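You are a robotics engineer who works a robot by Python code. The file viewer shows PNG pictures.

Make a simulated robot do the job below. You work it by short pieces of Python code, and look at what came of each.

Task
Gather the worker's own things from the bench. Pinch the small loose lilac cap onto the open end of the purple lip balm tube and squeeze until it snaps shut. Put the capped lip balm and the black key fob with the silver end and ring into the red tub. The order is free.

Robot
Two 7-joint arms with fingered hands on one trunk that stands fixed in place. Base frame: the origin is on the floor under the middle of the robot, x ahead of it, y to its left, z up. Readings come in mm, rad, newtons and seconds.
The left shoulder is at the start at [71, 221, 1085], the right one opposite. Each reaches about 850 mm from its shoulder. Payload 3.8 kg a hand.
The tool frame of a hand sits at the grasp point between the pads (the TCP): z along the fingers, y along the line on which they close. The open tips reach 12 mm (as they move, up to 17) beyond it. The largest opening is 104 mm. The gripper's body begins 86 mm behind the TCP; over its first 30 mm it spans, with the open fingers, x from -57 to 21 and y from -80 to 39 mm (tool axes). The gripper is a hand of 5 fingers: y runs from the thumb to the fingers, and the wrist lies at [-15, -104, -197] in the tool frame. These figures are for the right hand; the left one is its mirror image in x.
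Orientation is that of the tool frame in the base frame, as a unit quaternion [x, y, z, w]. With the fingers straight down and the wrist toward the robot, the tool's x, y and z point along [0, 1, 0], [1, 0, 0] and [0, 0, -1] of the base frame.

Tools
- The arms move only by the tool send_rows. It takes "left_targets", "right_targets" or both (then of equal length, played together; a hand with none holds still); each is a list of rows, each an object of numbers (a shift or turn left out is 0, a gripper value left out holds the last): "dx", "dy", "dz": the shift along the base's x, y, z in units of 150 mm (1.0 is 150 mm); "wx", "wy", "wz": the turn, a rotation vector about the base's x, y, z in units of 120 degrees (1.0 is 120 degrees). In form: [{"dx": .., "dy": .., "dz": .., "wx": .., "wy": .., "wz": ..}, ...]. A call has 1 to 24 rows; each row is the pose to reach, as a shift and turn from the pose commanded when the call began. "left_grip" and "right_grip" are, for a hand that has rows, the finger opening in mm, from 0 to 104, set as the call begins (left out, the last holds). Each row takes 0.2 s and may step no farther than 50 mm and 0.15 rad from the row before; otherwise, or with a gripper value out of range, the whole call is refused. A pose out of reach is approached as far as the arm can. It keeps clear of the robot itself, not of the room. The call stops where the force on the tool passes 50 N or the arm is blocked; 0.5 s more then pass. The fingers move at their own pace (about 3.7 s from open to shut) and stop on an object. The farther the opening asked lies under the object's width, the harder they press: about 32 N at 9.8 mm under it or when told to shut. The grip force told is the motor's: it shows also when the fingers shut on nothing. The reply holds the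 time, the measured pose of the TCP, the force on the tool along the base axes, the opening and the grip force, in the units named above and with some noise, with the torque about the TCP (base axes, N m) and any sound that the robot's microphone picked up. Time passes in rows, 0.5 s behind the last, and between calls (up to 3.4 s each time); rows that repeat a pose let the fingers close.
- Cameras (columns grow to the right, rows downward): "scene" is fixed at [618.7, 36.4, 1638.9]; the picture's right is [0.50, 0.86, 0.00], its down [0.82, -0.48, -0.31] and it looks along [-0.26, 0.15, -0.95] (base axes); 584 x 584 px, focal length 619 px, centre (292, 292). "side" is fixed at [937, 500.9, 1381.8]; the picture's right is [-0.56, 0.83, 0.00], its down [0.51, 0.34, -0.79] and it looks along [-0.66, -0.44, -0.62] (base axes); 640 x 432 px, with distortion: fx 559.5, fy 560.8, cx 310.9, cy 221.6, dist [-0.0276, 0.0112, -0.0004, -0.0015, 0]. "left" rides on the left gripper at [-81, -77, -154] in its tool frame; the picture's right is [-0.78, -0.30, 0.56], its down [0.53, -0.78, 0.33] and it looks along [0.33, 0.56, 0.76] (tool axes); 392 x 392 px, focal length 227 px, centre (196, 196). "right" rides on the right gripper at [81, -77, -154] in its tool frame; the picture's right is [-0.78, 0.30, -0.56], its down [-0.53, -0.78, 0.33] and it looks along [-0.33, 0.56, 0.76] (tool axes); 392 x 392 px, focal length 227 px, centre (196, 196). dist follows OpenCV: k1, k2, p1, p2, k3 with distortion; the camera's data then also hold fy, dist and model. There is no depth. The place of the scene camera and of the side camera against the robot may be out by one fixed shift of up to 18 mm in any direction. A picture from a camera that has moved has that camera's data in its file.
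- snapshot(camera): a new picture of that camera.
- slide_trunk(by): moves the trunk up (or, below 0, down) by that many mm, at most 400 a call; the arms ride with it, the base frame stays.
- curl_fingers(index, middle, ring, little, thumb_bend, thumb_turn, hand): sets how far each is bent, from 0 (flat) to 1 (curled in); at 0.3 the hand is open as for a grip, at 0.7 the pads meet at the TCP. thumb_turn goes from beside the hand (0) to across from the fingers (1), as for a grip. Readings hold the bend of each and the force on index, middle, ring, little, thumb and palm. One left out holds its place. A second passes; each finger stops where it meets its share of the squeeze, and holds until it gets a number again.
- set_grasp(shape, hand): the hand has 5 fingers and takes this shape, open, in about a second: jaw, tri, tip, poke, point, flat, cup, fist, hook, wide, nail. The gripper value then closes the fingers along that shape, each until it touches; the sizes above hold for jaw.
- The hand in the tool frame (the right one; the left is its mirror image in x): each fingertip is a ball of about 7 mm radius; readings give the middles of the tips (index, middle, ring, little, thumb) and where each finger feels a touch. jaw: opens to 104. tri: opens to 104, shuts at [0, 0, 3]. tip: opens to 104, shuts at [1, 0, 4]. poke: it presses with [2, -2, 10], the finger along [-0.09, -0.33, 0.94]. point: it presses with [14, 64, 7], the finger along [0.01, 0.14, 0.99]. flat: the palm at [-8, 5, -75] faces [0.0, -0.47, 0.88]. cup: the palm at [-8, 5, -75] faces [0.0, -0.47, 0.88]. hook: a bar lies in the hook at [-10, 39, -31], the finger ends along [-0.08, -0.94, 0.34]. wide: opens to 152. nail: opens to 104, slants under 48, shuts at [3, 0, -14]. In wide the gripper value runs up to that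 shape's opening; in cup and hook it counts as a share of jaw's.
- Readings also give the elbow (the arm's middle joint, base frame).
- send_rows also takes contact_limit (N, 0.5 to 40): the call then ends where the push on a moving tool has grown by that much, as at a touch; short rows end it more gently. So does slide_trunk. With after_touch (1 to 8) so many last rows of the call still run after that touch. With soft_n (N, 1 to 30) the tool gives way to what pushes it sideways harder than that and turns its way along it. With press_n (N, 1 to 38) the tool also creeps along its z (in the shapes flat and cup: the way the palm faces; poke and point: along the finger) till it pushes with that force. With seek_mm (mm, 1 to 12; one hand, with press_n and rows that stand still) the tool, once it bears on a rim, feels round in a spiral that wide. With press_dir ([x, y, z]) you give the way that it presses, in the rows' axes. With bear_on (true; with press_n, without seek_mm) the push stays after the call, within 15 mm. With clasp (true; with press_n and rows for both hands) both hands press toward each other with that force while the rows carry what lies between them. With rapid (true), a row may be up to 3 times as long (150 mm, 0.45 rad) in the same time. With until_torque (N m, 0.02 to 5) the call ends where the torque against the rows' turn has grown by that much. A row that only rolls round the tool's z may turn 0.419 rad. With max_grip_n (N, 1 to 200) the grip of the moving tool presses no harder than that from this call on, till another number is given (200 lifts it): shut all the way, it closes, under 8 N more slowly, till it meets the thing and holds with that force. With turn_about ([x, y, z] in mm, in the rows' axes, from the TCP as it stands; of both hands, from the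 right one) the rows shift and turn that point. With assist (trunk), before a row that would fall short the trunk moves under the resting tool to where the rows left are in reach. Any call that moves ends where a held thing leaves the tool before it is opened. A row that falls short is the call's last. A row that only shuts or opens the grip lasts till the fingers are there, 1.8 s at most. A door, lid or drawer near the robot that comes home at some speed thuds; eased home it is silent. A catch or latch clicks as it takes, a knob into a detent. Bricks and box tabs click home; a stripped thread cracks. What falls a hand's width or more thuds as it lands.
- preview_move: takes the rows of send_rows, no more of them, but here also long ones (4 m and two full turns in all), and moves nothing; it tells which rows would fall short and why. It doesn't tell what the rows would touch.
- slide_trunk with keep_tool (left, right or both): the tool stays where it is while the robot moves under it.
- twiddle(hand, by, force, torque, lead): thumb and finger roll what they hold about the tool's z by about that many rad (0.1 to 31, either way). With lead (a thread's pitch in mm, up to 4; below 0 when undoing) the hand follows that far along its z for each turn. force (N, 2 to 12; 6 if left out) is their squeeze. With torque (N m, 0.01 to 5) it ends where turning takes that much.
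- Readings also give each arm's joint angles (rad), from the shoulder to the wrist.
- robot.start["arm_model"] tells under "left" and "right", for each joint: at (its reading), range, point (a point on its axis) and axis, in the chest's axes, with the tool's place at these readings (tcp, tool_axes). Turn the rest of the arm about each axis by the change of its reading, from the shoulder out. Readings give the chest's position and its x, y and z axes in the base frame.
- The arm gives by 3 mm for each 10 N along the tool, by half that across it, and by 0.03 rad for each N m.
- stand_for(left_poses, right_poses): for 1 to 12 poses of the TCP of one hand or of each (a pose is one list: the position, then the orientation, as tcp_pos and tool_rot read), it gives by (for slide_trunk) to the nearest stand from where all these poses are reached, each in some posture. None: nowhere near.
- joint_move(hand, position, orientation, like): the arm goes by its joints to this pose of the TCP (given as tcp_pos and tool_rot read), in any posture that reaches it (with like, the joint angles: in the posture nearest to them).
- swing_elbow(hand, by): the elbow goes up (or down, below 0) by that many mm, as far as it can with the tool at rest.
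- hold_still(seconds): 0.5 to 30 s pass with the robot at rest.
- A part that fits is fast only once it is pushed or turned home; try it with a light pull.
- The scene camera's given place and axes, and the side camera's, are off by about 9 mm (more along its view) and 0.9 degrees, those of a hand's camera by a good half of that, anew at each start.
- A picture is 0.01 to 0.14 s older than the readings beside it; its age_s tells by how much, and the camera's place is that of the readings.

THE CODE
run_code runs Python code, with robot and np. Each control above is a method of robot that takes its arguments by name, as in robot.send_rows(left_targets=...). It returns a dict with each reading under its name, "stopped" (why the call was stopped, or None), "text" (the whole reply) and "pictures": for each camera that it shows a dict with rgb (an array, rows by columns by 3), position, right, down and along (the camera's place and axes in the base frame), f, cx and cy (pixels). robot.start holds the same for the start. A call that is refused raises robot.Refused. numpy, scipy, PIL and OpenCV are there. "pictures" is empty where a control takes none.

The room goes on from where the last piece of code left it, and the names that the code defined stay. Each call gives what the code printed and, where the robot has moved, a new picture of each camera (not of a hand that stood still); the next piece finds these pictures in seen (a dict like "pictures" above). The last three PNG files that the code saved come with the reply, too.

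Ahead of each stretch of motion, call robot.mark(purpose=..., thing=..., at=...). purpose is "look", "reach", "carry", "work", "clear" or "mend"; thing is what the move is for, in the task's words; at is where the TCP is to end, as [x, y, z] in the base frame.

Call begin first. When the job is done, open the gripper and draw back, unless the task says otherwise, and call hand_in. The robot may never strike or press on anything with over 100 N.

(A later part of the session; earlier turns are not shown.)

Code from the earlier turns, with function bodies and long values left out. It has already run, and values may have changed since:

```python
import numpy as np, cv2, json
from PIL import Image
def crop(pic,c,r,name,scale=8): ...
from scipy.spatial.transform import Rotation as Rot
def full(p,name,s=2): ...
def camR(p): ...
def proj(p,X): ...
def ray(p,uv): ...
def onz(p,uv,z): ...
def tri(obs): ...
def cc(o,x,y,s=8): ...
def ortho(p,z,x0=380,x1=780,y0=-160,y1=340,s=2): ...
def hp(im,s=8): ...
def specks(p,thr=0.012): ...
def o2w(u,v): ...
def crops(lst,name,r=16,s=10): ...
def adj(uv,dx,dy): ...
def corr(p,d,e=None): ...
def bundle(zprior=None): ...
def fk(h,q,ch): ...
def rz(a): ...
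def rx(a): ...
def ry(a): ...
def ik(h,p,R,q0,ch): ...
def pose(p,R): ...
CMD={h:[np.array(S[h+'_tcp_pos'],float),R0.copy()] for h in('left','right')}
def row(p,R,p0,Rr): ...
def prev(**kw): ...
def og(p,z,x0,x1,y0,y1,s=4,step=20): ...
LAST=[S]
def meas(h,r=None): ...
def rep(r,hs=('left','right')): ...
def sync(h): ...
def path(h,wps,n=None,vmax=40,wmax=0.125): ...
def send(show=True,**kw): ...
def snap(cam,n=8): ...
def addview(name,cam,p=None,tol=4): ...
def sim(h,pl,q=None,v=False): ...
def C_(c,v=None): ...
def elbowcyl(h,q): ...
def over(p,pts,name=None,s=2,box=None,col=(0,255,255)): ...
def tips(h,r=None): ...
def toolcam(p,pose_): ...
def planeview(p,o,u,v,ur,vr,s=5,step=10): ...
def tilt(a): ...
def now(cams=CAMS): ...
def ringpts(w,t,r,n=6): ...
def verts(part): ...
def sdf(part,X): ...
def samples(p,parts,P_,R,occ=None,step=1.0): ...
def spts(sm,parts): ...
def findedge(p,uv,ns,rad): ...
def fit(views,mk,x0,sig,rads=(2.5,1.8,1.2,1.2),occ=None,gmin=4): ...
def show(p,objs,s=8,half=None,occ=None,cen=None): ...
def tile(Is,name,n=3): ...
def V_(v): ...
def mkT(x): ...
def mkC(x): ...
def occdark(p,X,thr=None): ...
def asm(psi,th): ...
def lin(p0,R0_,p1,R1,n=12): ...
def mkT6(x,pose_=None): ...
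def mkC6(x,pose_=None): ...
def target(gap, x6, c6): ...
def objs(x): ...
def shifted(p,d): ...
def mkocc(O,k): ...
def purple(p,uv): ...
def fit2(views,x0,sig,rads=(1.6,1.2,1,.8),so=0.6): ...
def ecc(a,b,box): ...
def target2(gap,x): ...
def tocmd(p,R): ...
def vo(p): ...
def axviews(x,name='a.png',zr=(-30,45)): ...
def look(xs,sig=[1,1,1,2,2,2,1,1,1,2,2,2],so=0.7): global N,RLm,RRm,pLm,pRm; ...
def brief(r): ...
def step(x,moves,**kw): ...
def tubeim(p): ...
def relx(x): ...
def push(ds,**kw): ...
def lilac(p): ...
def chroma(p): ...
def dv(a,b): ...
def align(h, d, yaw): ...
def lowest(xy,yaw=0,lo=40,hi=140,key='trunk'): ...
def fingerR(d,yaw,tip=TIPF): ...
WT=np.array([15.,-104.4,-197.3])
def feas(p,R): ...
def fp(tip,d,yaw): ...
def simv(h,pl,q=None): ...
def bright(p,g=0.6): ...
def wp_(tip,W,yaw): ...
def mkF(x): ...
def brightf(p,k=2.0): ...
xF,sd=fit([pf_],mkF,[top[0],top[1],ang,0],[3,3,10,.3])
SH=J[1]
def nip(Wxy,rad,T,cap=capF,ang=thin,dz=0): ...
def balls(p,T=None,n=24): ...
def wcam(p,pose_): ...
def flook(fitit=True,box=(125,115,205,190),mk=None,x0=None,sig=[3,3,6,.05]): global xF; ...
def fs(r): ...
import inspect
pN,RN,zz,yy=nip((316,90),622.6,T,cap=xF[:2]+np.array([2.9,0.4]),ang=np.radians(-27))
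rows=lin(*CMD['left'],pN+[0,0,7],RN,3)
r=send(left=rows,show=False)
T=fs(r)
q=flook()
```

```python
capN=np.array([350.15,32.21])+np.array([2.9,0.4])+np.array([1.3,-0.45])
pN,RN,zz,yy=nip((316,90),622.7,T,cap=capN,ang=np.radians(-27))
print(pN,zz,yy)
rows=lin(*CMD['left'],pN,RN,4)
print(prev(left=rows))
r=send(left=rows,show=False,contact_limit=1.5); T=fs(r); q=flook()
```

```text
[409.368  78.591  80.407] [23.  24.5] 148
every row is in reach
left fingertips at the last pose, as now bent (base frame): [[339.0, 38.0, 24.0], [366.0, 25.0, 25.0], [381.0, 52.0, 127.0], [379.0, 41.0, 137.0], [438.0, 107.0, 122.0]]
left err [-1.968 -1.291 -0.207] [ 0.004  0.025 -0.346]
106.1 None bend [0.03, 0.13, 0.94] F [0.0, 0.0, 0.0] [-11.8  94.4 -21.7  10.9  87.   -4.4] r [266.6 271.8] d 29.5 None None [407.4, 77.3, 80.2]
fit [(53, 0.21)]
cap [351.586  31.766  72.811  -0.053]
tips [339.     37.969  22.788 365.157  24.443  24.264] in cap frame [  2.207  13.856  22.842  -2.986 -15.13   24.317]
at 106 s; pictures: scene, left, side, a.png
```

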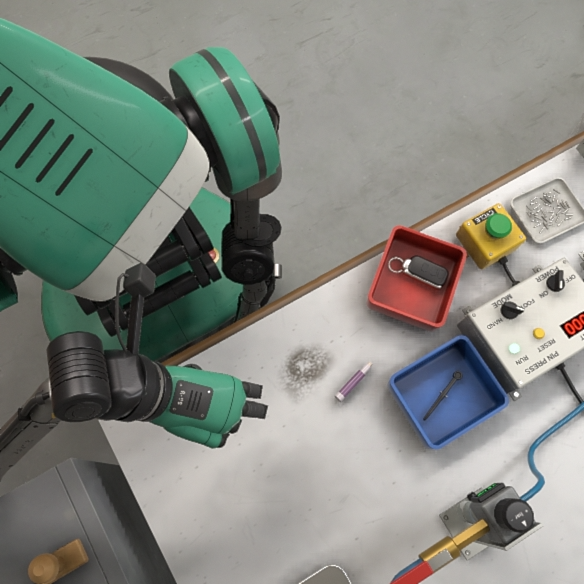

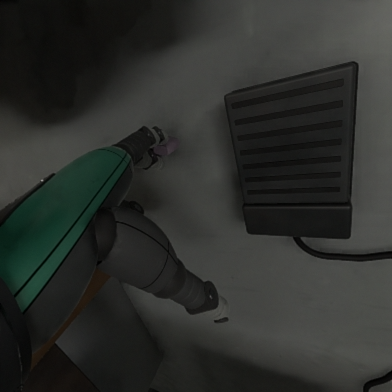

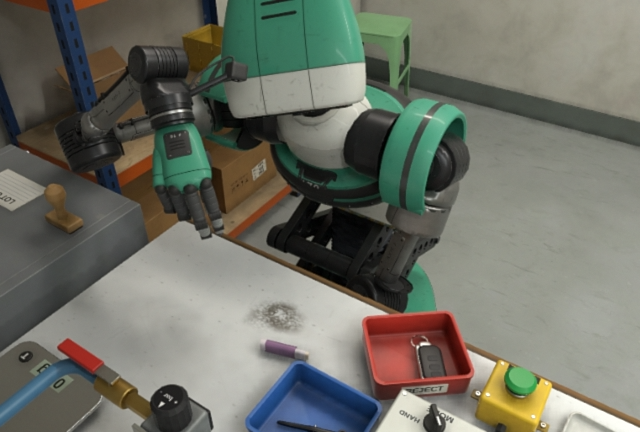

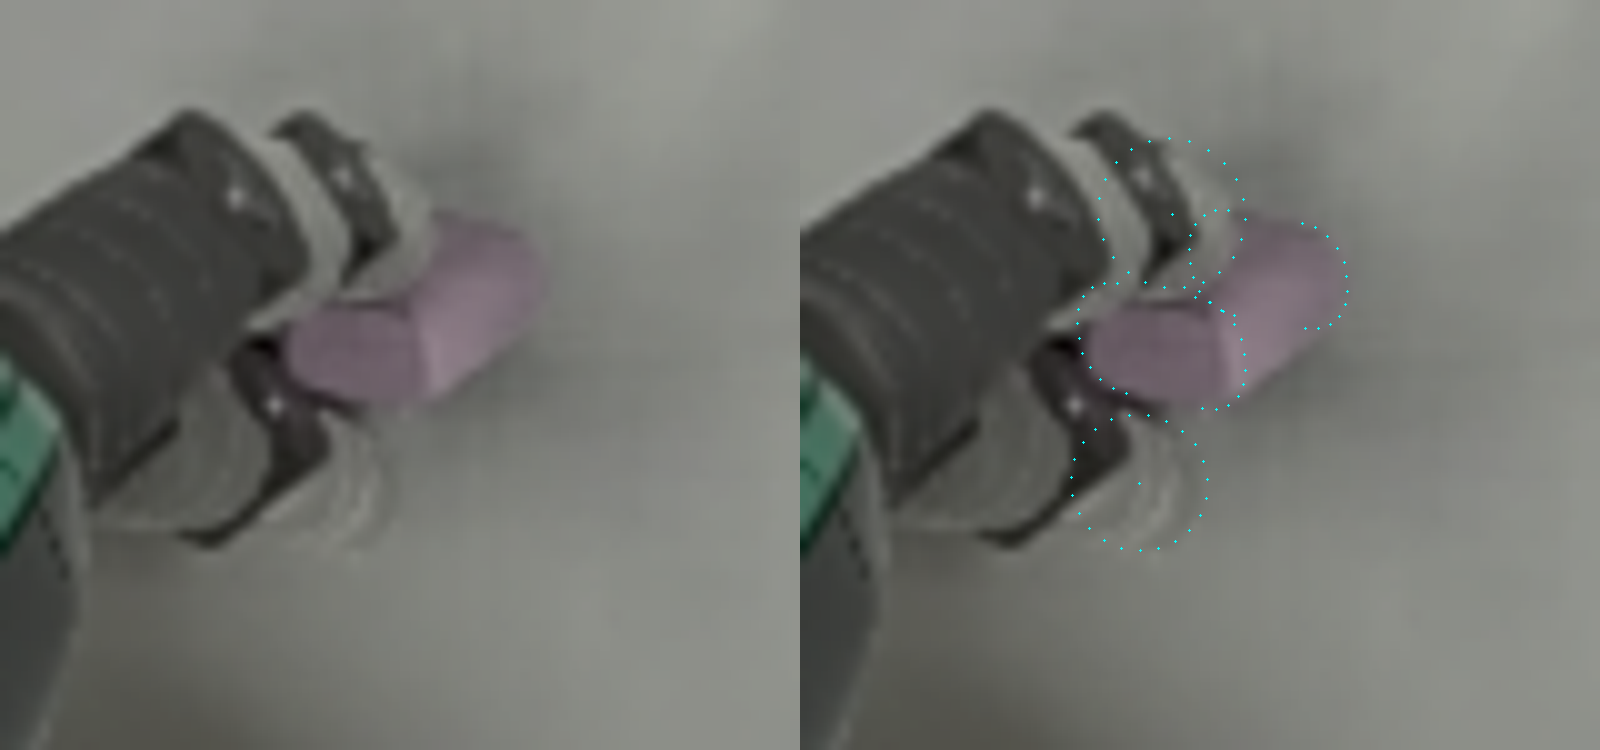

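```python
r=robot.curl_fingers(middle=0.085,hand='left'); T=fs(r); q=flook()
```

```text
107.6 None bend [0.02, 0.09, 0.94] F [0.9, 1.3, 0.0] [-12.7  93.2 -21.6  10.1  93.1  -7.8] r [265.9 273.8] d 26.7 [[-6.3, 94.6, -18.4], [4.0, 93.8, -14.3], None, None, None] [0.18, -0.2, 0.41] [407.8, 77.1, 79.9]
fit [(47, 0.27)]
cap [349.723  30.173  65.855  -0.052]
tips [339.396  39.163  23.369 359.209  21.401  21.874] in cap frame [  3.979  13.101  23.421  -4.125 -12.244  21.927]
at 108 s; pictures: scene, side, a.png
```

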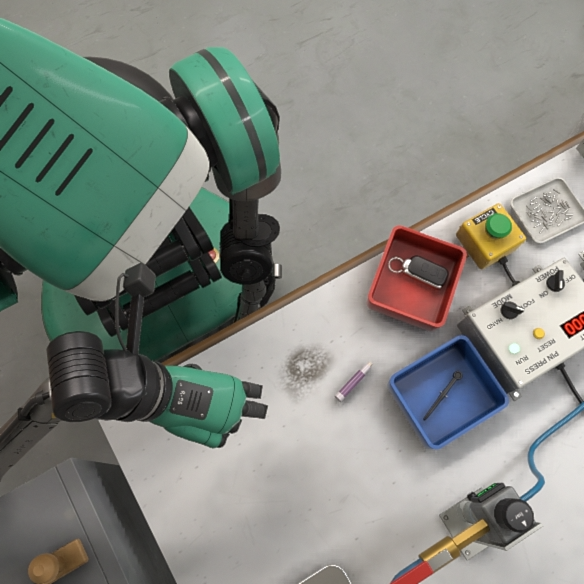

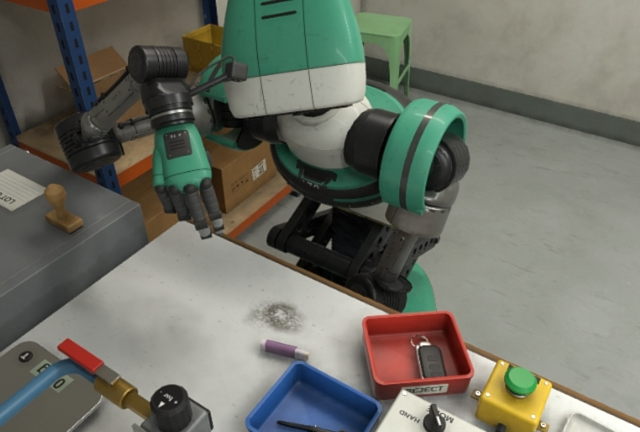

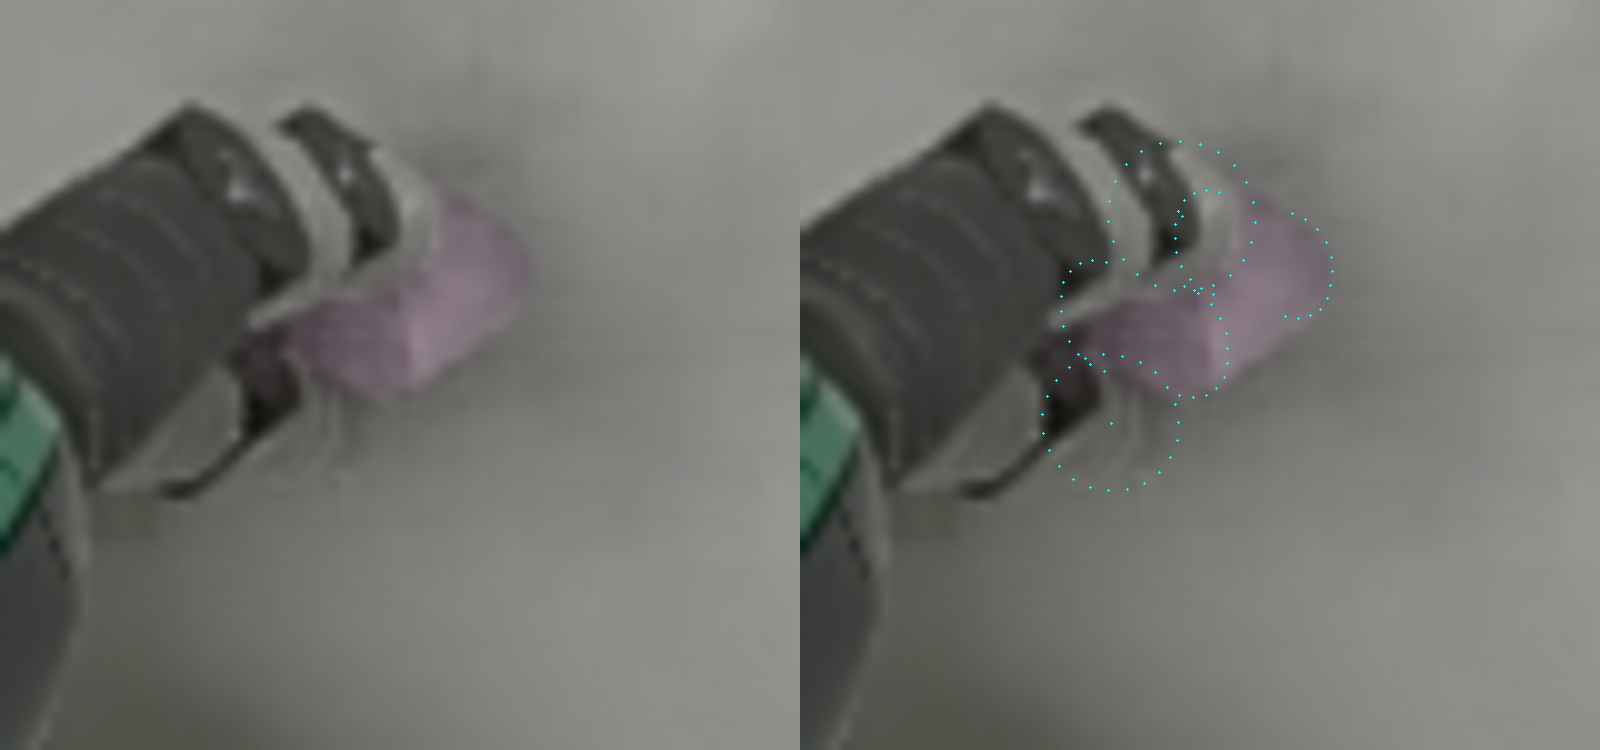

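```python
def touches(r=None):
    r=r or LAST[0]; p,R=meas('left',r); t=r.get('left_touch')
    return None if t is None else np.array([R@np.array(a)+p for a in t if a is not None])
parts,P_,Rc=mkF(xF); print((touches()-P_)@Rc)
q0=q
rows=lin(*CMD['left'],CMD['left'][0]+[0,0,5],CMD['left'][1],3)
r=send(left=rows,show=False); T=fs(r); q=flook(False)
Image.fromarray(np.hstack([over(bright(q0,.8),[],None,10,(125,115,205,190)),over(bright(q,.8),[],None,10,(125,115,205,190))])).save('a.png')
```

```text
[[ 0.477  6.786 22.413]
 [-3.609 -3.48  23.619]]
left err [-1.768 -0.791  0.193] [-0.087  0.073 -0.385]
108.9 None bend [0.04, 0.08, 0.94] F [0.5, 0.6, 0.0] [-11.7  92.  -20.6   9.6  95.4  -8.6] r [265.5 274.9] d 24.7 [[-7.2, 94.1, -18.1], [4.2, 93.9, -14.2], None, None, None] None [407.6, 77.8, 85.6]
tips [341.205  39.671  29.359 357.341  21.291  26.035] in cap frame [  5.182  11.658  29.411  -4.99  -10.585  26.087]
at 110 s; pictures: scene, left, side, a.png
```

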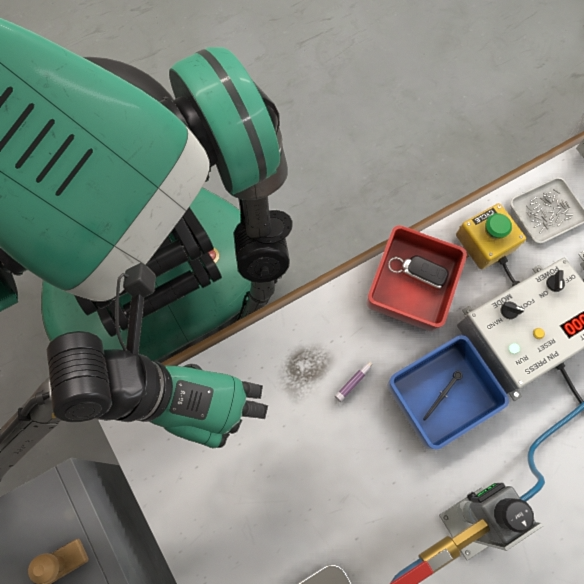

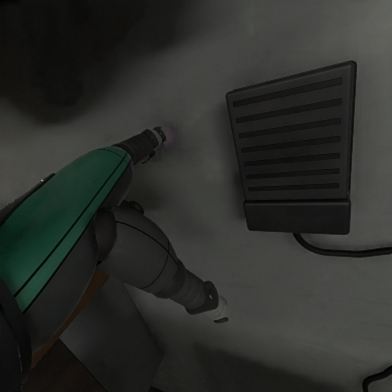

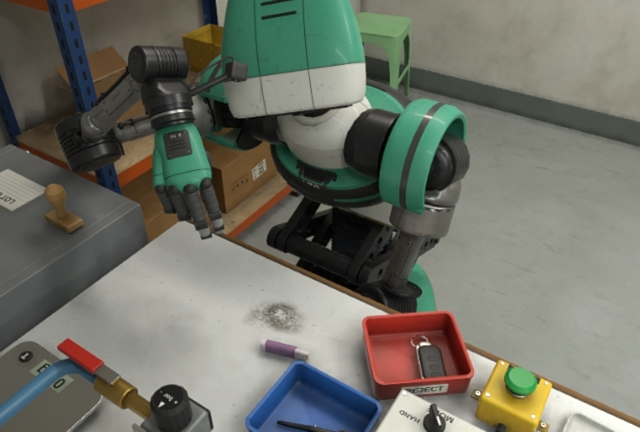

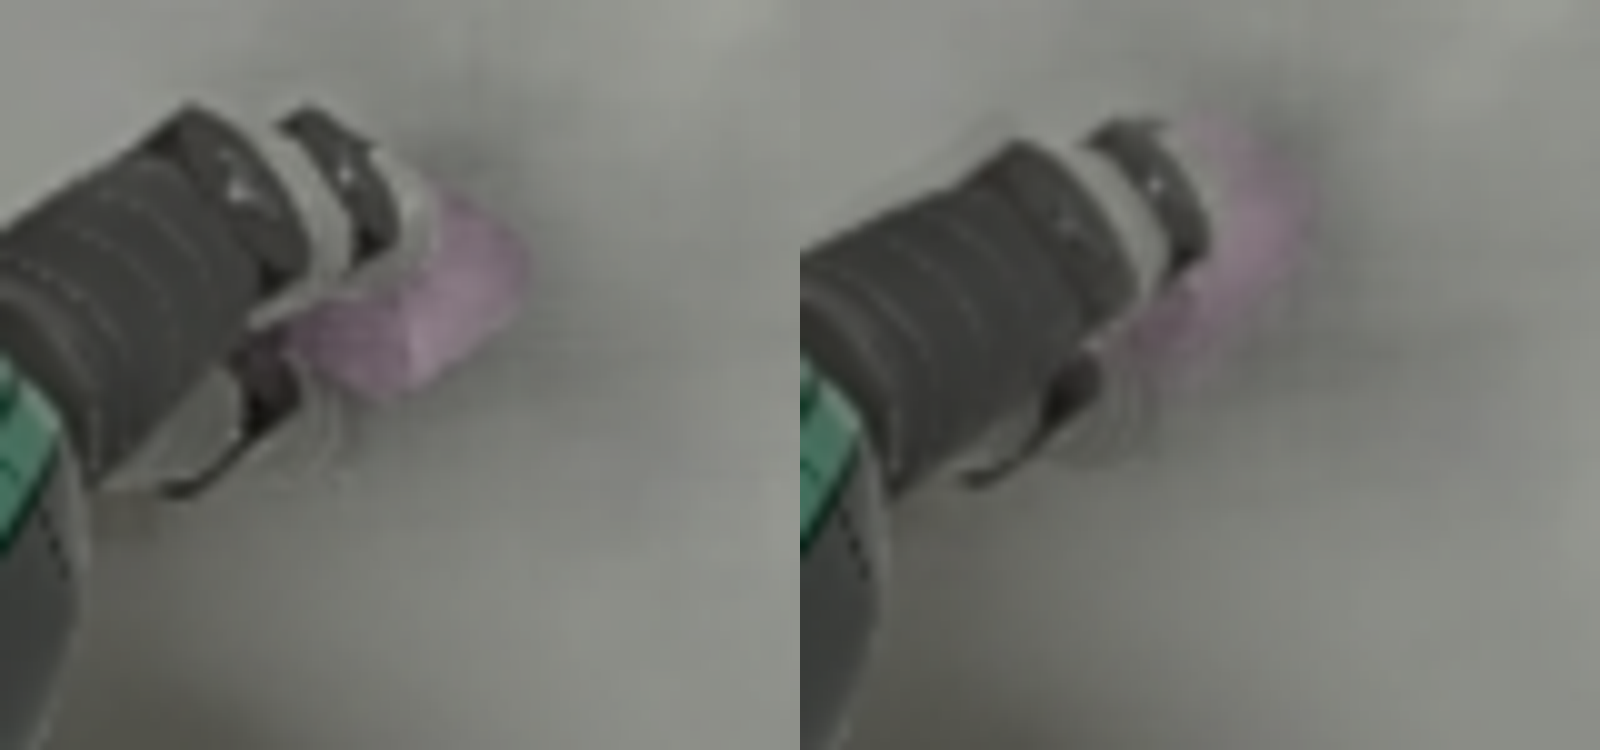

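```python
s=robot.snapshot(camera='left'); print(s['text'])
q1=flook(False)
Image.fromarray(np.hstack([over(bright(q,.8),[],None,10,(125,115,205,190)),over(bright(q1,.8),[],None,10,(125,115,205,190))])).save('b.png')
```

```text
taken
tips [341.205  39.671  29.359 357.341  21.291  26.035] in cap frame [  5.182  11.658  29.411  -4.99  -10.585  26.087]
at 110 s; pictures: a.png, b.png
```

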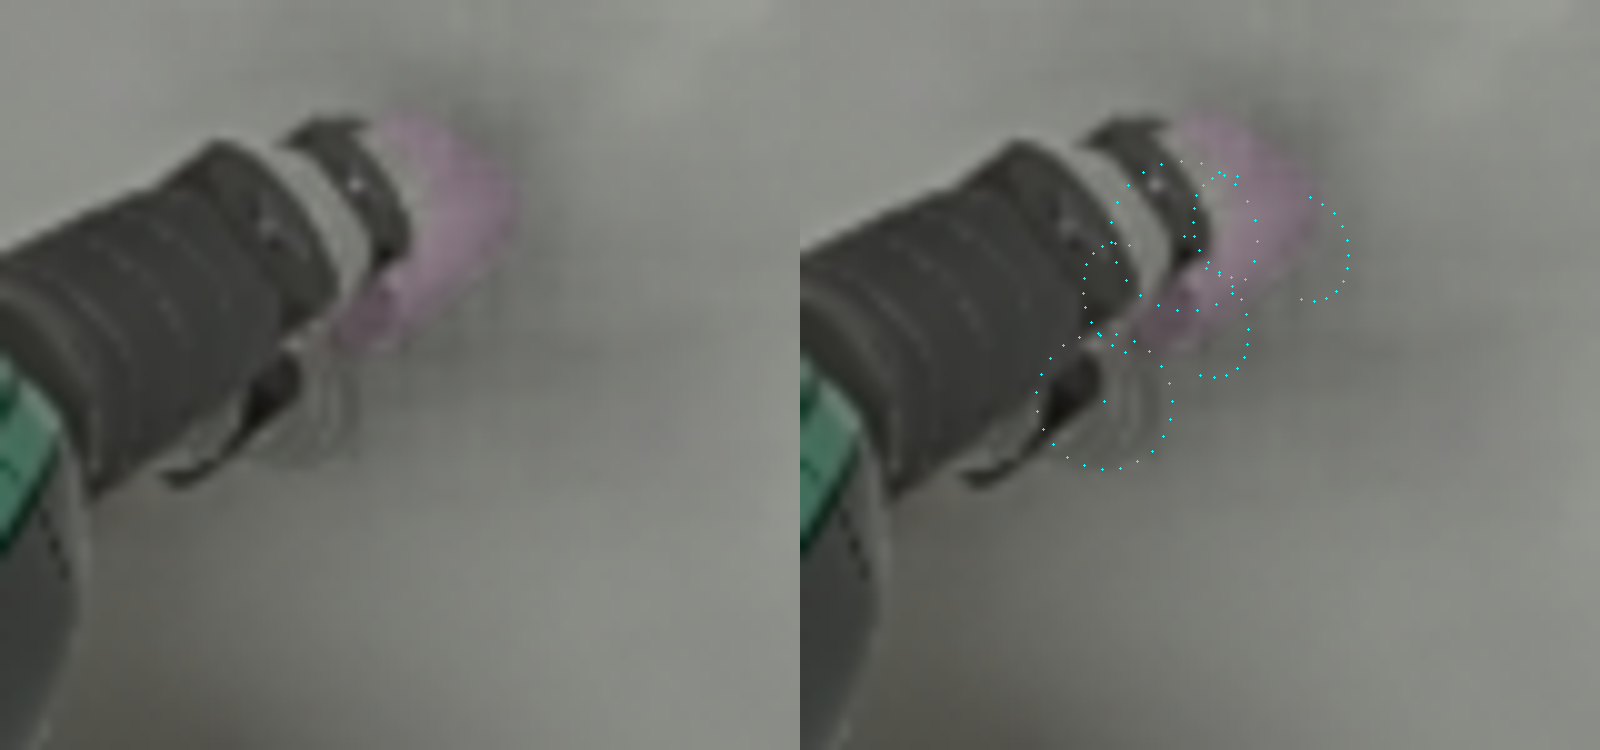

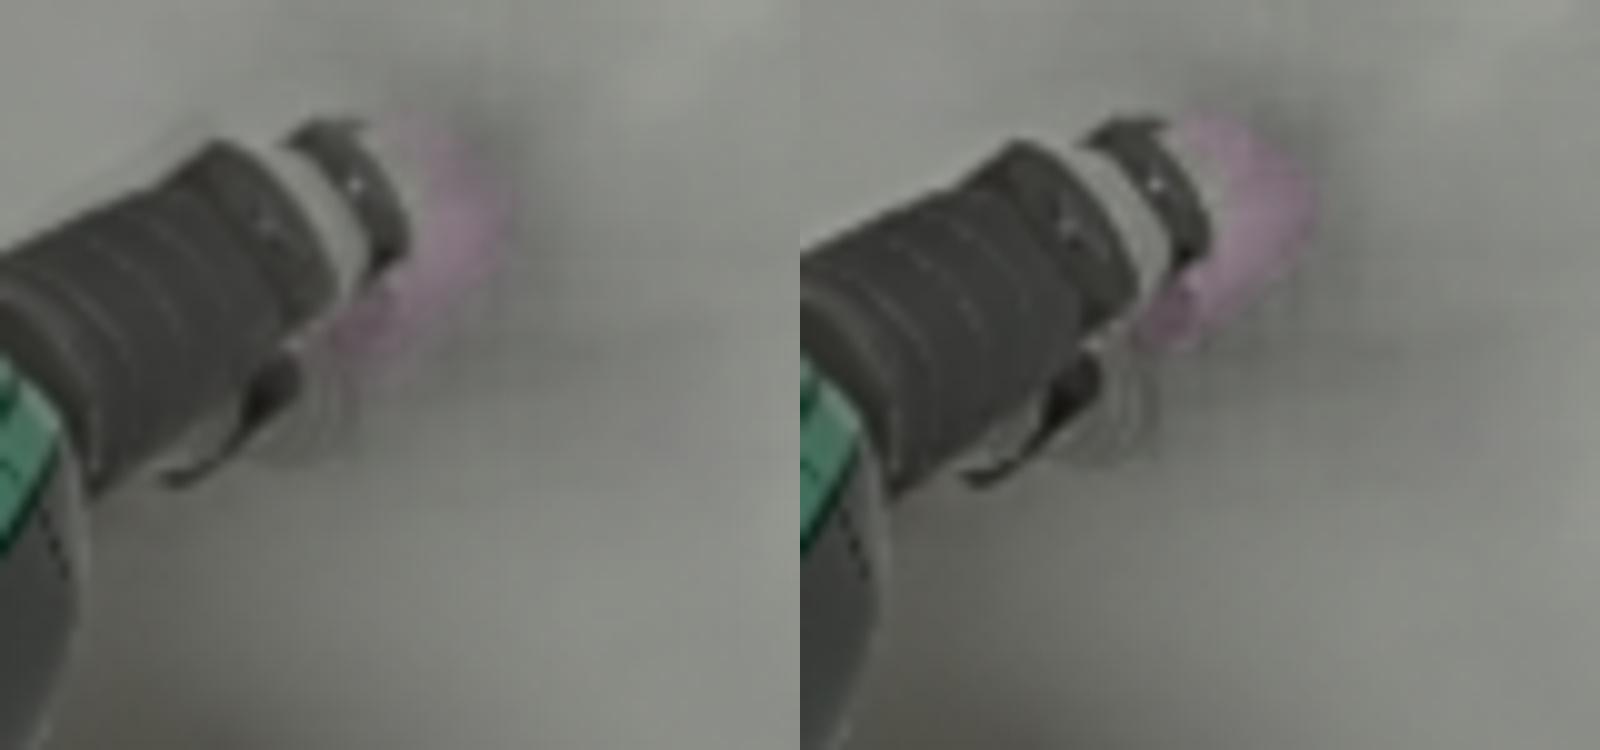

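```python
r=robot.hold_still(seconds=0.5); T=fs(r); print(r['text']); q=flook(False)
```

```text
110.4 None bend [0.0, 0.08, 0.94] F [0.0, 0.1, 0.1] [-11.6  97.1 -25.1  10.7  94.6  -8.2] r [266.4 274.6] d 28.1 None [-0.21, -0.17, -0.31] [407.4, 77.7, 85.5]
t: 110.4
left_tcp_pos: [407.4, 77.7, 85.5]
left_tool_rot: [0.795, -0.427, 0.339, -0.266]
left_contact_force: [-0.5, -0.4, 0.2]
left_mean force: [-0.21, -0.17, -0.31]
left_ft_torque: [-0.03, -0.01, -0.03]
left_grip_width: 143.6
left_gripper_force: 0.0
left_shape: fingers
left_bend: [0.0, 0.08, 0.94, 0.96, 0.3, 0.97]
left_finger forces: [0.0, 0.1, 0.1, 0.1, 0.0, 0.0]
left_fingertips: [[-11.6, 97.1, -25.1], [10.7, 94.6, -8.2], [24.5, -7.4, -53.7], [37.2, -8.2, -61.9], [0.3, -59.1, 2.0]]
left_joint angles: [0.895, 0.016, -1.929, 0.464, -0.159, -0.262, -0.559]
left_elbow: [245.6, 198.6, 591.4]
right_tcp_pos: [490.5, 18.9, 881.3]
right_tool_rot: [0.381, 0.922, 0.028, -0.066]
right_contact_force: [0.0, 0.2, 0.2]
right_mean force: [-0.18, -0.04, 0.01]
right_ft_torque: [-0.02, 0.02, 0.01]
right_grip_width: 35.5
right_gripper_force: 0.2
right_shape: tri
right_bend: [0.57, 0.57, 0.95, 0.96, 0.56, 1.0]
right_finger forces: [0.0, 0.0, 0.1, 0.0, 0.0, 0.0]
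right_fingertips: [[9.0, 23.4, 3.9], [-8.8, 23.5, 4.8], [-24.9, -7.8, -55.4], [-35.6, -8.0, -62.1], [0.5, -24.6, 3.1]]
right_joint angles: [2.009, 0.476, -0.815, 2.012, 1.461, -1.672, 0.707]
right_elbow: [423.5, -336.8, 861.8]
trunk travel left (down, up): [0.0, 456.0]
chest position: [119.0, -0.7, 890.2]
chest axes: [[0.8588, 0.0, -0.5122], [0.0, 1.0, 0.0], [0.5122, 0.0, 0.8588]]
tips [335.055  36.366  28.486 358.292  20.694  26.596] in cap frame [ -0.349  15.918  28.538  -5.145 -11.697  26.649]
at 111 s; pictures: scene, side, a.png
```

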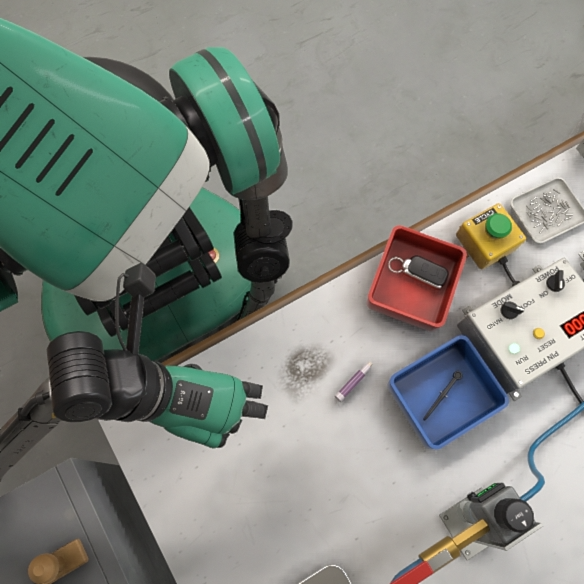

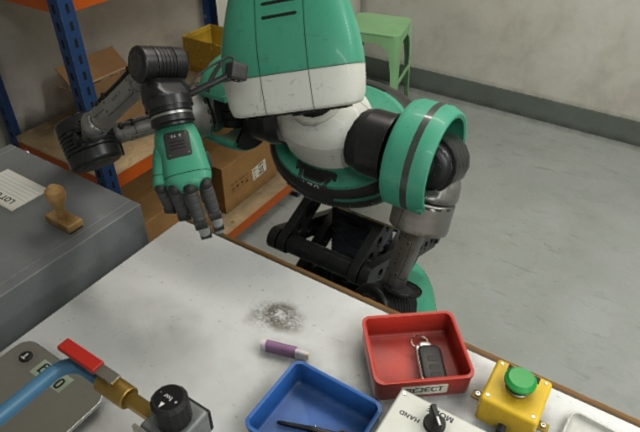

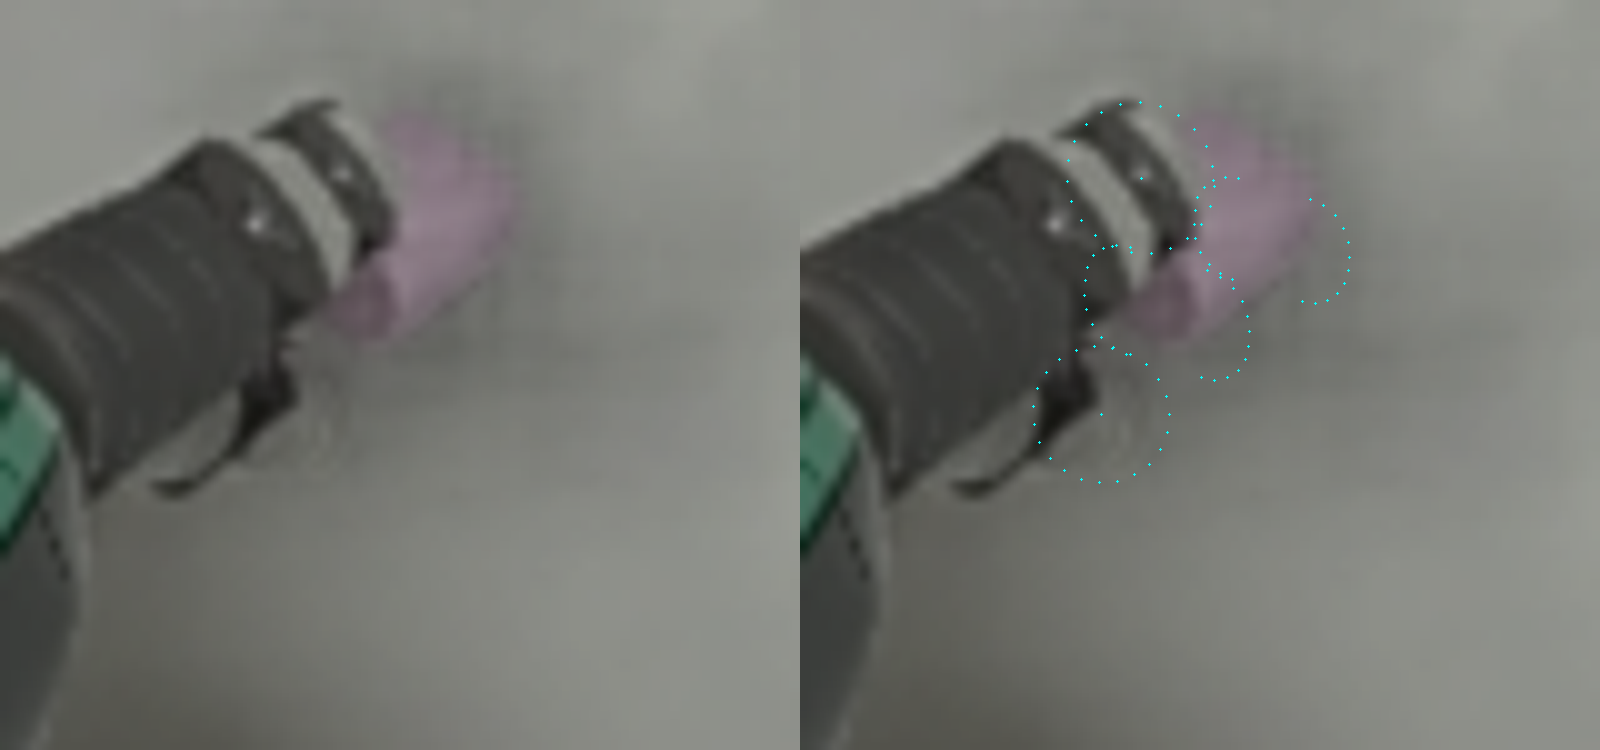

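```python
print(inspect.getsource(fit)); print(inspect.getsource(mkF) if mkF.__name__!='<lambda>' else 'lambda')
res=[]
for x0 in ([344,27,55,-.05],[343,26,45,-.05],[344,27,35,-.05]):
    q=flook(True,x0=np.array(x0,float),sig=[4,4,15,.05]); res.append(xF.copy())
```

```text
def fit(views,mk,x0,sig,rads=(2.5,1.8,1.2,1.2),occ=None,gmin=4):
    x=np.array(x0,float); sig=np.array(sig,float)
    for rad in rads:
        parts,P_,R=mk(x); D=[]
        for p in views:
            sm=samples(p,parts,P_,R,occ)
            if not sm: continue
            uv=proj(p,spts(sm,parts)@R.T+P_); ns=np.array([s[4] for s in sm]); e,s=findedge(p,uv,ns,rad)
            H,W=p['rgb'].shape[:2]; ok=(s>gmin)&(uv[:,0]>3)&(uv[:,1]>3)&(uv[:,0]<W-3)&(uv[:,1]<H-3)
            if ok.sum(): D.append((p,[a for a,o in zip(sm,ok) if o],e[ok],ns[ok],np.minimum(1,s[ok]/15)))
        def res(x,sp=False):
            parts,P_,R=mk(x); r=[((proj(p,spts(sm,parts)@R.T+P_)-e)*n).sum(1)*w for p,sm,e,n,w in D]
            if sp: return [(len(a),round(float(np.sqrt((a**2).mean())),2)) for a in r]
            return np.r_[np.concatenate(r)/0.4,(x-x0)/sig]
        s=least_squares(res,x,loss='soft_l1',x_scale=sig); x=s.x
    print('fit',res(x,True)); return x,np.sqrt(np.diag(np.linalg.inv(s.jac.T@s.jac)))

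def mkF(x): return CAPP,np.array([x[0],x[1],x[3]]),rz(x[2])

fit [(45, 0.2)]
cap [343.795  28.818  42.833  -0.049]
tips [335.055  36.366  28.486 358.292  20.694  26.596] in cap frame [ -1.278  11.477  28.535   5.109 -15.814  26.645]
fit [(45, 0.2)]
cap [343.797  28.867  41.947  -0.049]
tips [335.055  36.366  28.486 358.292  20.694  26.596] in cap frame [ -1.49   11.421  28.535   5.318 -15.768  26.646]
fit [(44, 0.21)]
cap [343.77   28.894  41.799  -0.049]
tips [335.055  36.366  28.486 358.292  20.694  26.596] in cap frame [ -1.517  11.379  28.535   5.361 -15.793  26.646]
at 111 s; pictures: a.png
```

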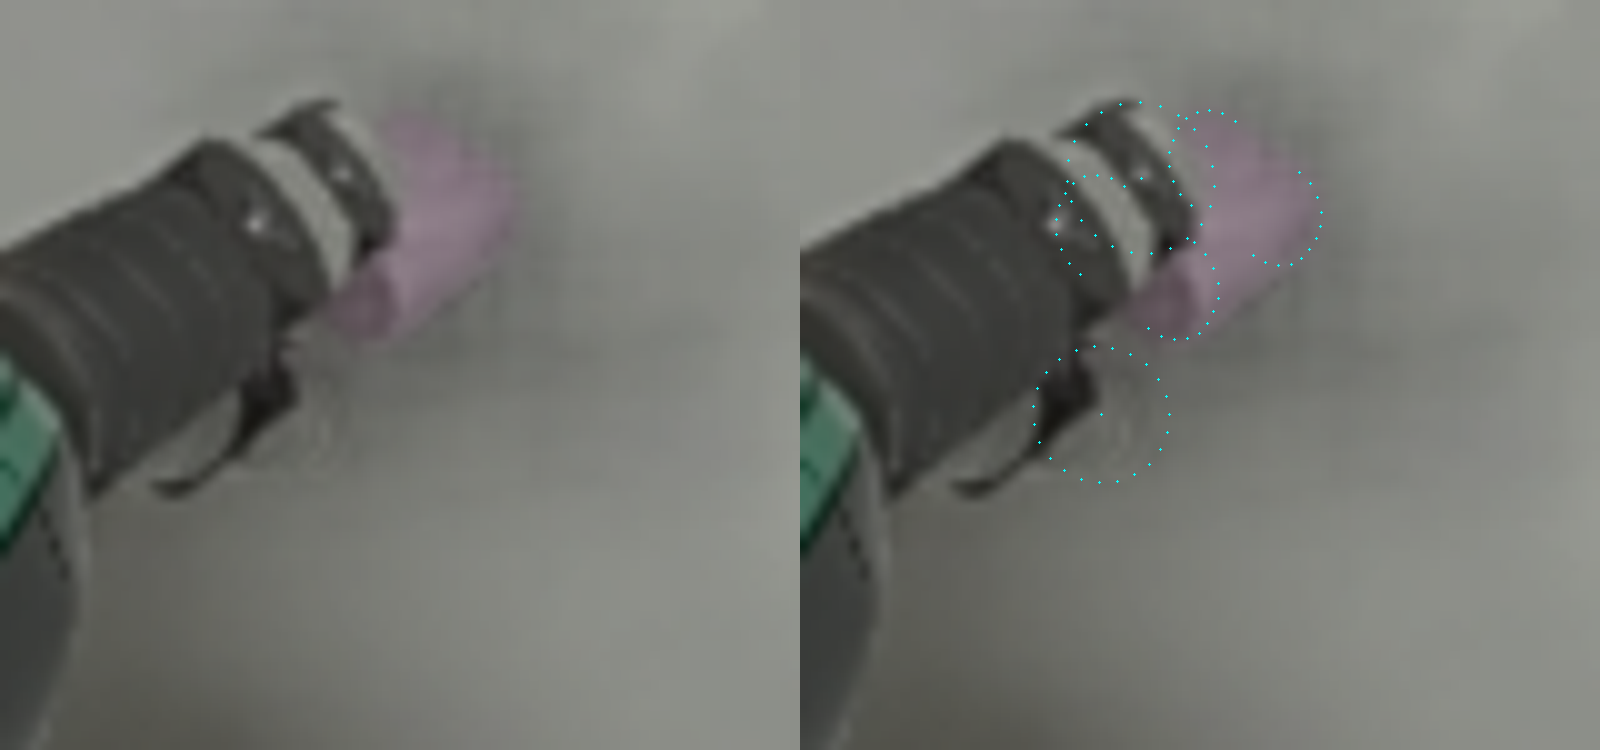

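```python
def nip2(Wxy,rad,tip,xy,yaw,dz=0):
    # place one fingertip (tool coords) over xy with the wrist on the reach sphere
    W=np.array([*Wxy,SH[2]-np.sqrt(rad**2-((np.array(Wxy)-SH[:2])**2).sum())]); L=np.linalg.norm(tip-WT); xy=np.array(xy,float)
    tgt=np.array([*xy,W[2]-np.sqrt(L**2-((xy-W[:2])**2).sum())]); R=fingerR(tgt-W,yaw,tip)
    return W-R@WT+[0,0,dz],R
def yawof(R,tip):
    d=R@(tip-WT); Ra=fingerR(d,0,tip); v=Rot.from_matrix(R@Ra.T).as_rotvec(); return np.degrees(v@d/np.linalg.norm(d))
def ctip(i,pose=None):
    p,R=pose or CMD['left']; return p+R@T[i]
print('yaw',yawof(CMD['left'][1],T[0]),'cmd tip',ctip(0),'meas',tips('left')[0])
parts,P_,Rc=mkF(xF); want=P_+Rc@np.array([0,13.8,0]); d=(want-tips('left')[0])[:2]; print(d)
y0=yawof(CMD['left'][1],T[0])
ixy=ctip(0)[:2]+d
pN,RN=nip2((316,91),622.7,T[0],ixy,y0+2)
print(ctip(0,(pN,RN)),ctip(1,(pN,RN)))
rows=lin(*CMD['left'],pN+[0,0,6],RN,2)
print(prev(left=rows+[(pN,RN)]))
r=send(left=rows,show=False); T=fs(r)
r=robot.curl_fingers(index=0.0,middle=0.095,hand='left'); T=fs(r); q=flook()
```

```text
yaw 147.00180934682325 cmd tip [337.374  36.859  28.238] meas [335.055  36.366  28.486]
[-0.483  2.816]
[336.891  39.675  22.613] [359.751  23.462  20.68 ]
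every row is in reach
left fingertips at the last pose, as now bent (base frame): [[335.0, 39.0, 23.0], [357.0, 22.0, 22.0], [380.0, 53.0, 127.0], [378.0, 42.0, 137.0], [440.0, 106.0, 122.0]]
left err [-1.487 -1.206  0.116] [-0.245  0.212 -0.257]
111.4 None bend [0.0, 0.08, 0.94] F [0.1, 0.0, 0.0] [-12.2  98.6 -28.   10.7  94.6  -8.2] r [265.7 274.6] d 30.5 None None [408.4, 77.4, 86.6]
112.3 None bend [0.0, 0.09, 0.94] F [0.1, 0.0, 0.0] [-11.8  99.7 -29.4  10.8  94.4  -7.4] r [265.6 275. ] d 32.0 None [-0.18, -0.07, 0.09] [408.4, 77.1, 86.6]
fit [(48, 0.16)]
cap [343.254  29.011  46.093  -0.049]
tips [330.297  36.696  29.933 358.554  22.028  26.891] in cap frame [ -3.449  14.665  29.982   5.579 -15.866  26.94 ]
at 112 s; pictures: scene, left, side, a.png
```

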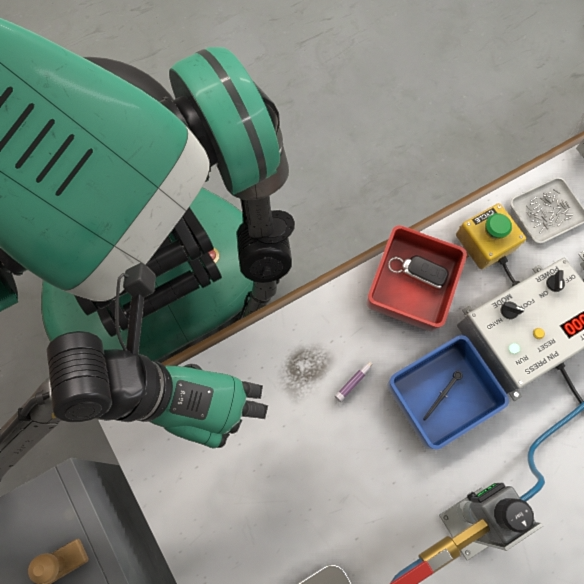

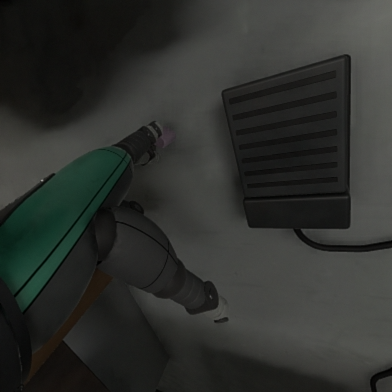

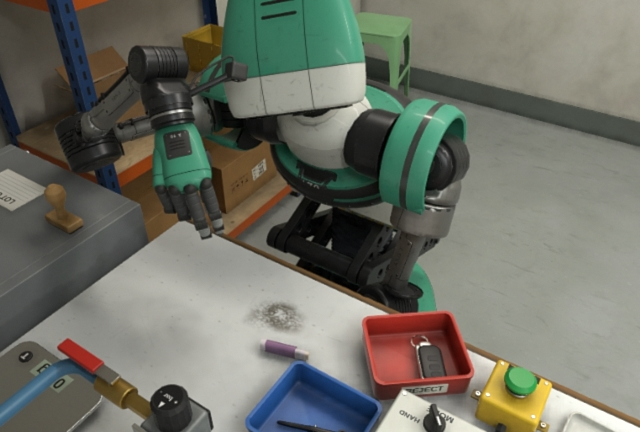

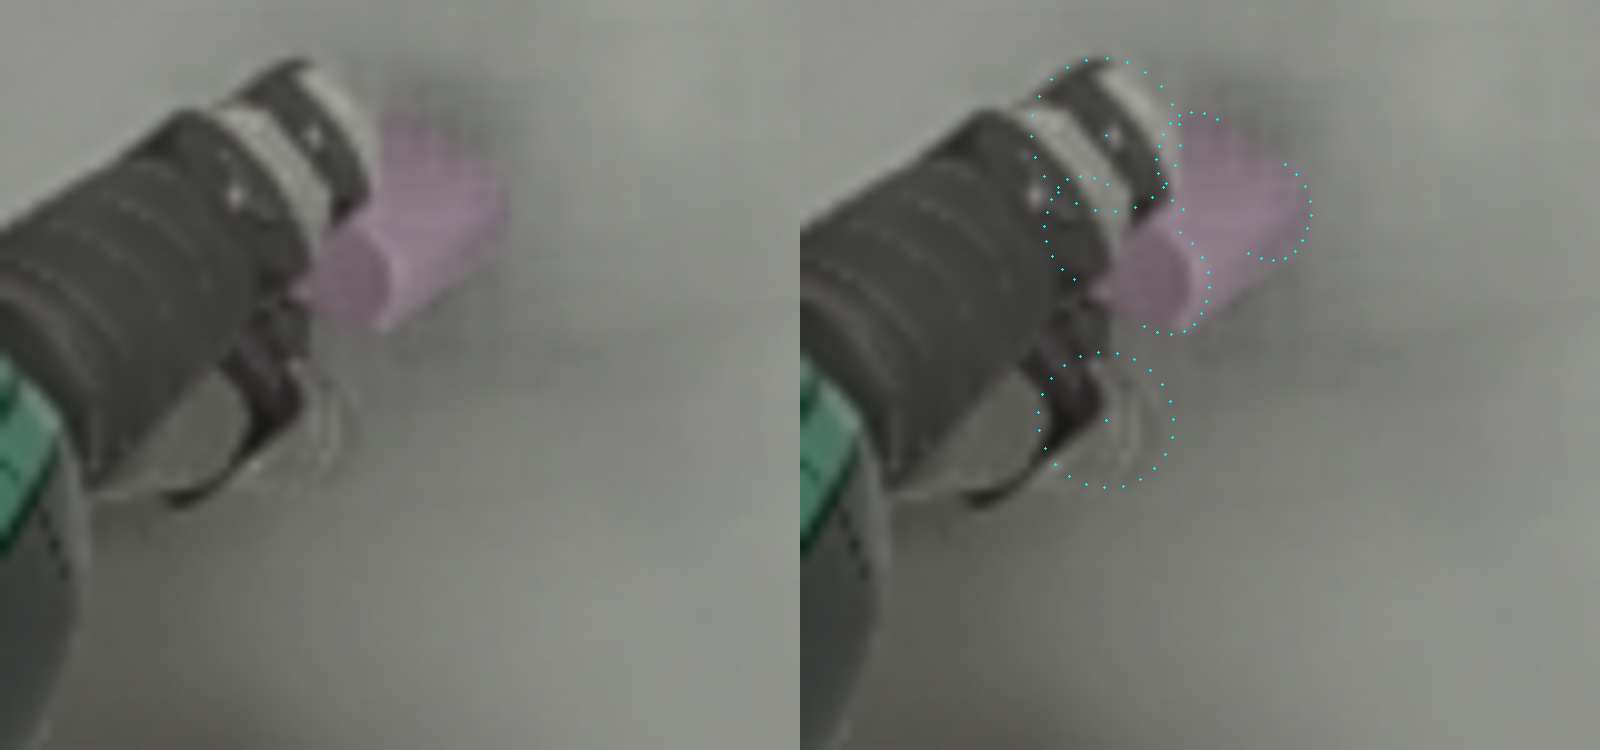

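```python
r=robot.curl_fingers(index=0.025,hand='left'); T=fs(r); q=flook()
```

```text
113.2 None bend [0.0, 0.09, 0.94] F [0.0, 0.1, 0.0] [-11.7  98.  -26.   10.8  94.4  -7.4] r [266.5 275. ] d 29.4 None [-0.02, 0.1, -0.15] [408.4, 77.1, 86.6]
fit [(44, 0.19)]
cap [343.2    29.117  46.762  -0.049]
tips [333.825  37.808  29.053 358.554  22.028  26.891] in cap frame [ -0.091  12.783  29.102   5.353 -16.042  26.94 ]
at 113 s; pictures: scene, side, a.png
```

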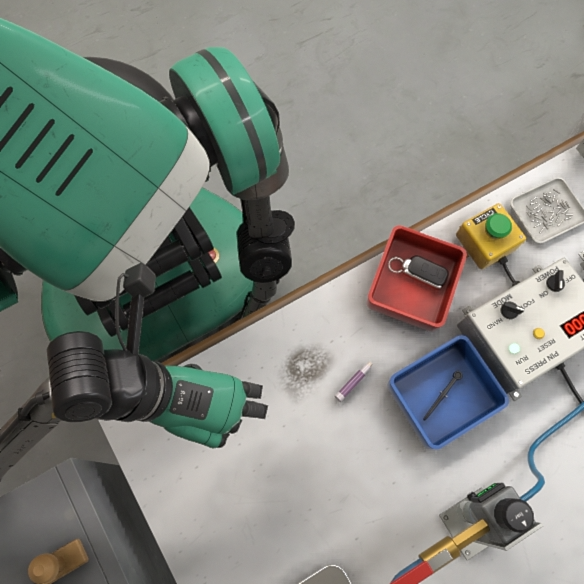

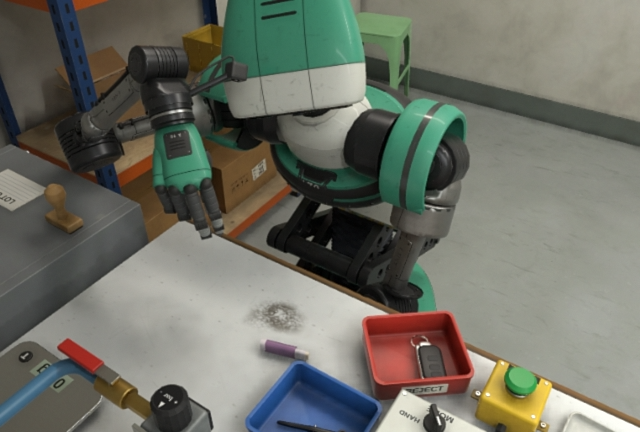

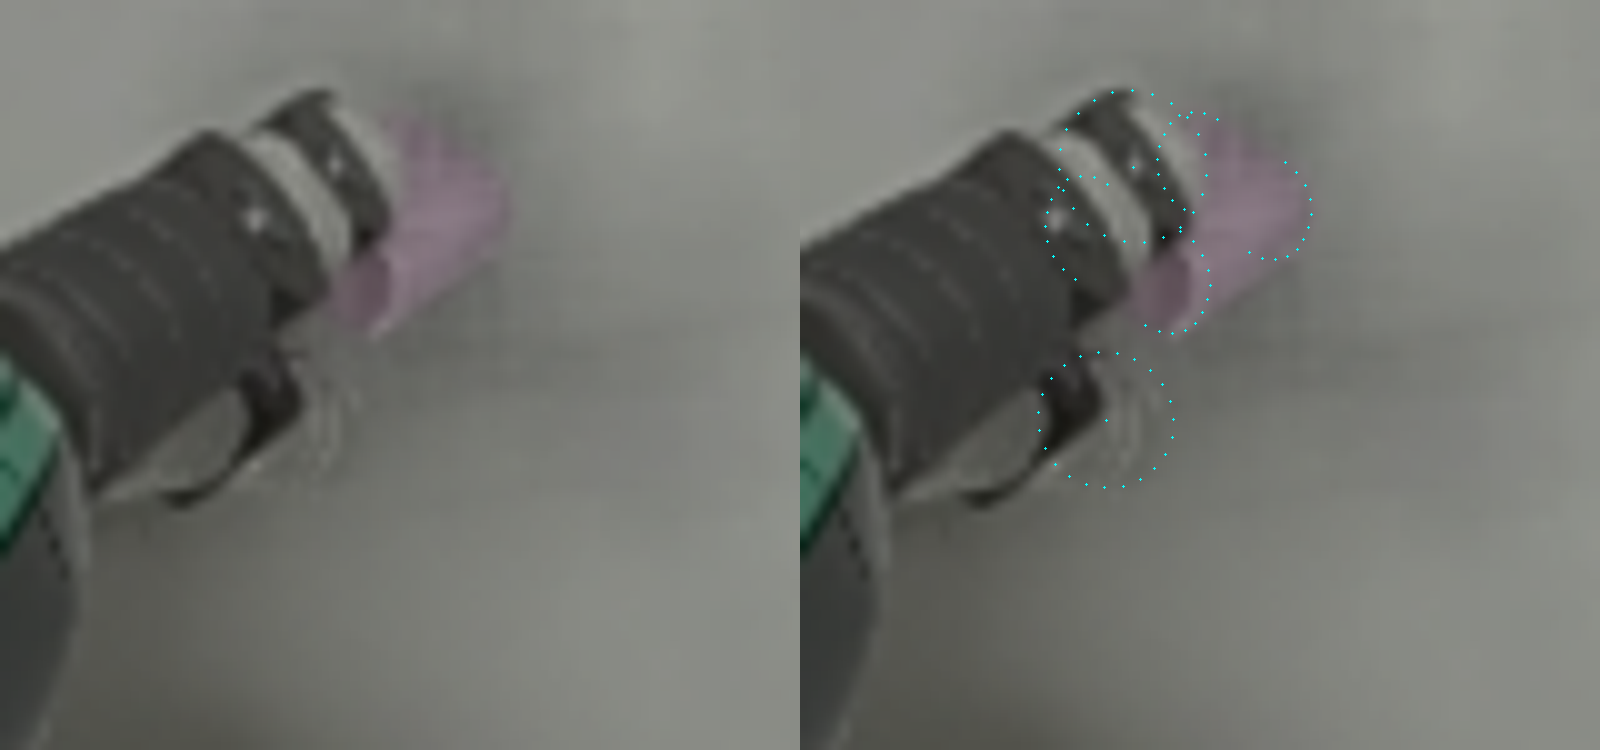

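```python
parts,P_,Rc=mkF(xF); want=P_+Rc@np.array([-0.3,13.7,0]); d=(want-tips('left')[0])[:2]; print(d)
y0=yawof(CMD['left'][1],T[0]); ixy=ctip(0)[:2]+d
for rad in (622.7,623.0,623.4):
  for wx in (316,314.5,313):
    pN,RN=nip2((wx,91),rad,T[0],ixy,y0)
    print(rad,wx,ctip(0,(pN,RN)),ctip(1,(pN,RN)),prev(left=lin(*CMD['left'],pN,RN,4)).split('\n')[0][:150])
```

```text
[-0.811  0.476]
622.7 316 [334.89   39.702  22.34 ] [359.695  24.055  20.095] every row is in reach
622.7 314.5 [334.89   39.702  22.039] [359.723  24.079  19.934] every row is in reach
622.7 313 [334.89   39.702  21.751] [359.749  24.103  19.785] every row is in reach
623.0 316 [334.89   39.702  22.022] [359.695  24.055  19.777] every row is in reach
623.0 314.5 [334.89   39.702  21.721] [359.723  24.079  19.616] every row is in reach
623.0 313 [334.89   39.702  21.433] [359.749  24.103  19.467] every row is in reach
623.4 316 [334.89   39.702  21.598] [359.695  24.055  19.353] every row is in reach
623.4 314.5 [334.89   39.702  21.297] [359.723  24.079  19.192] every row is in reach
623.4 313 [334.89   39.702  21.01 ] [359.749  24.103  19.043] every row is in reach
at 113 s; pictures: scene, side
```

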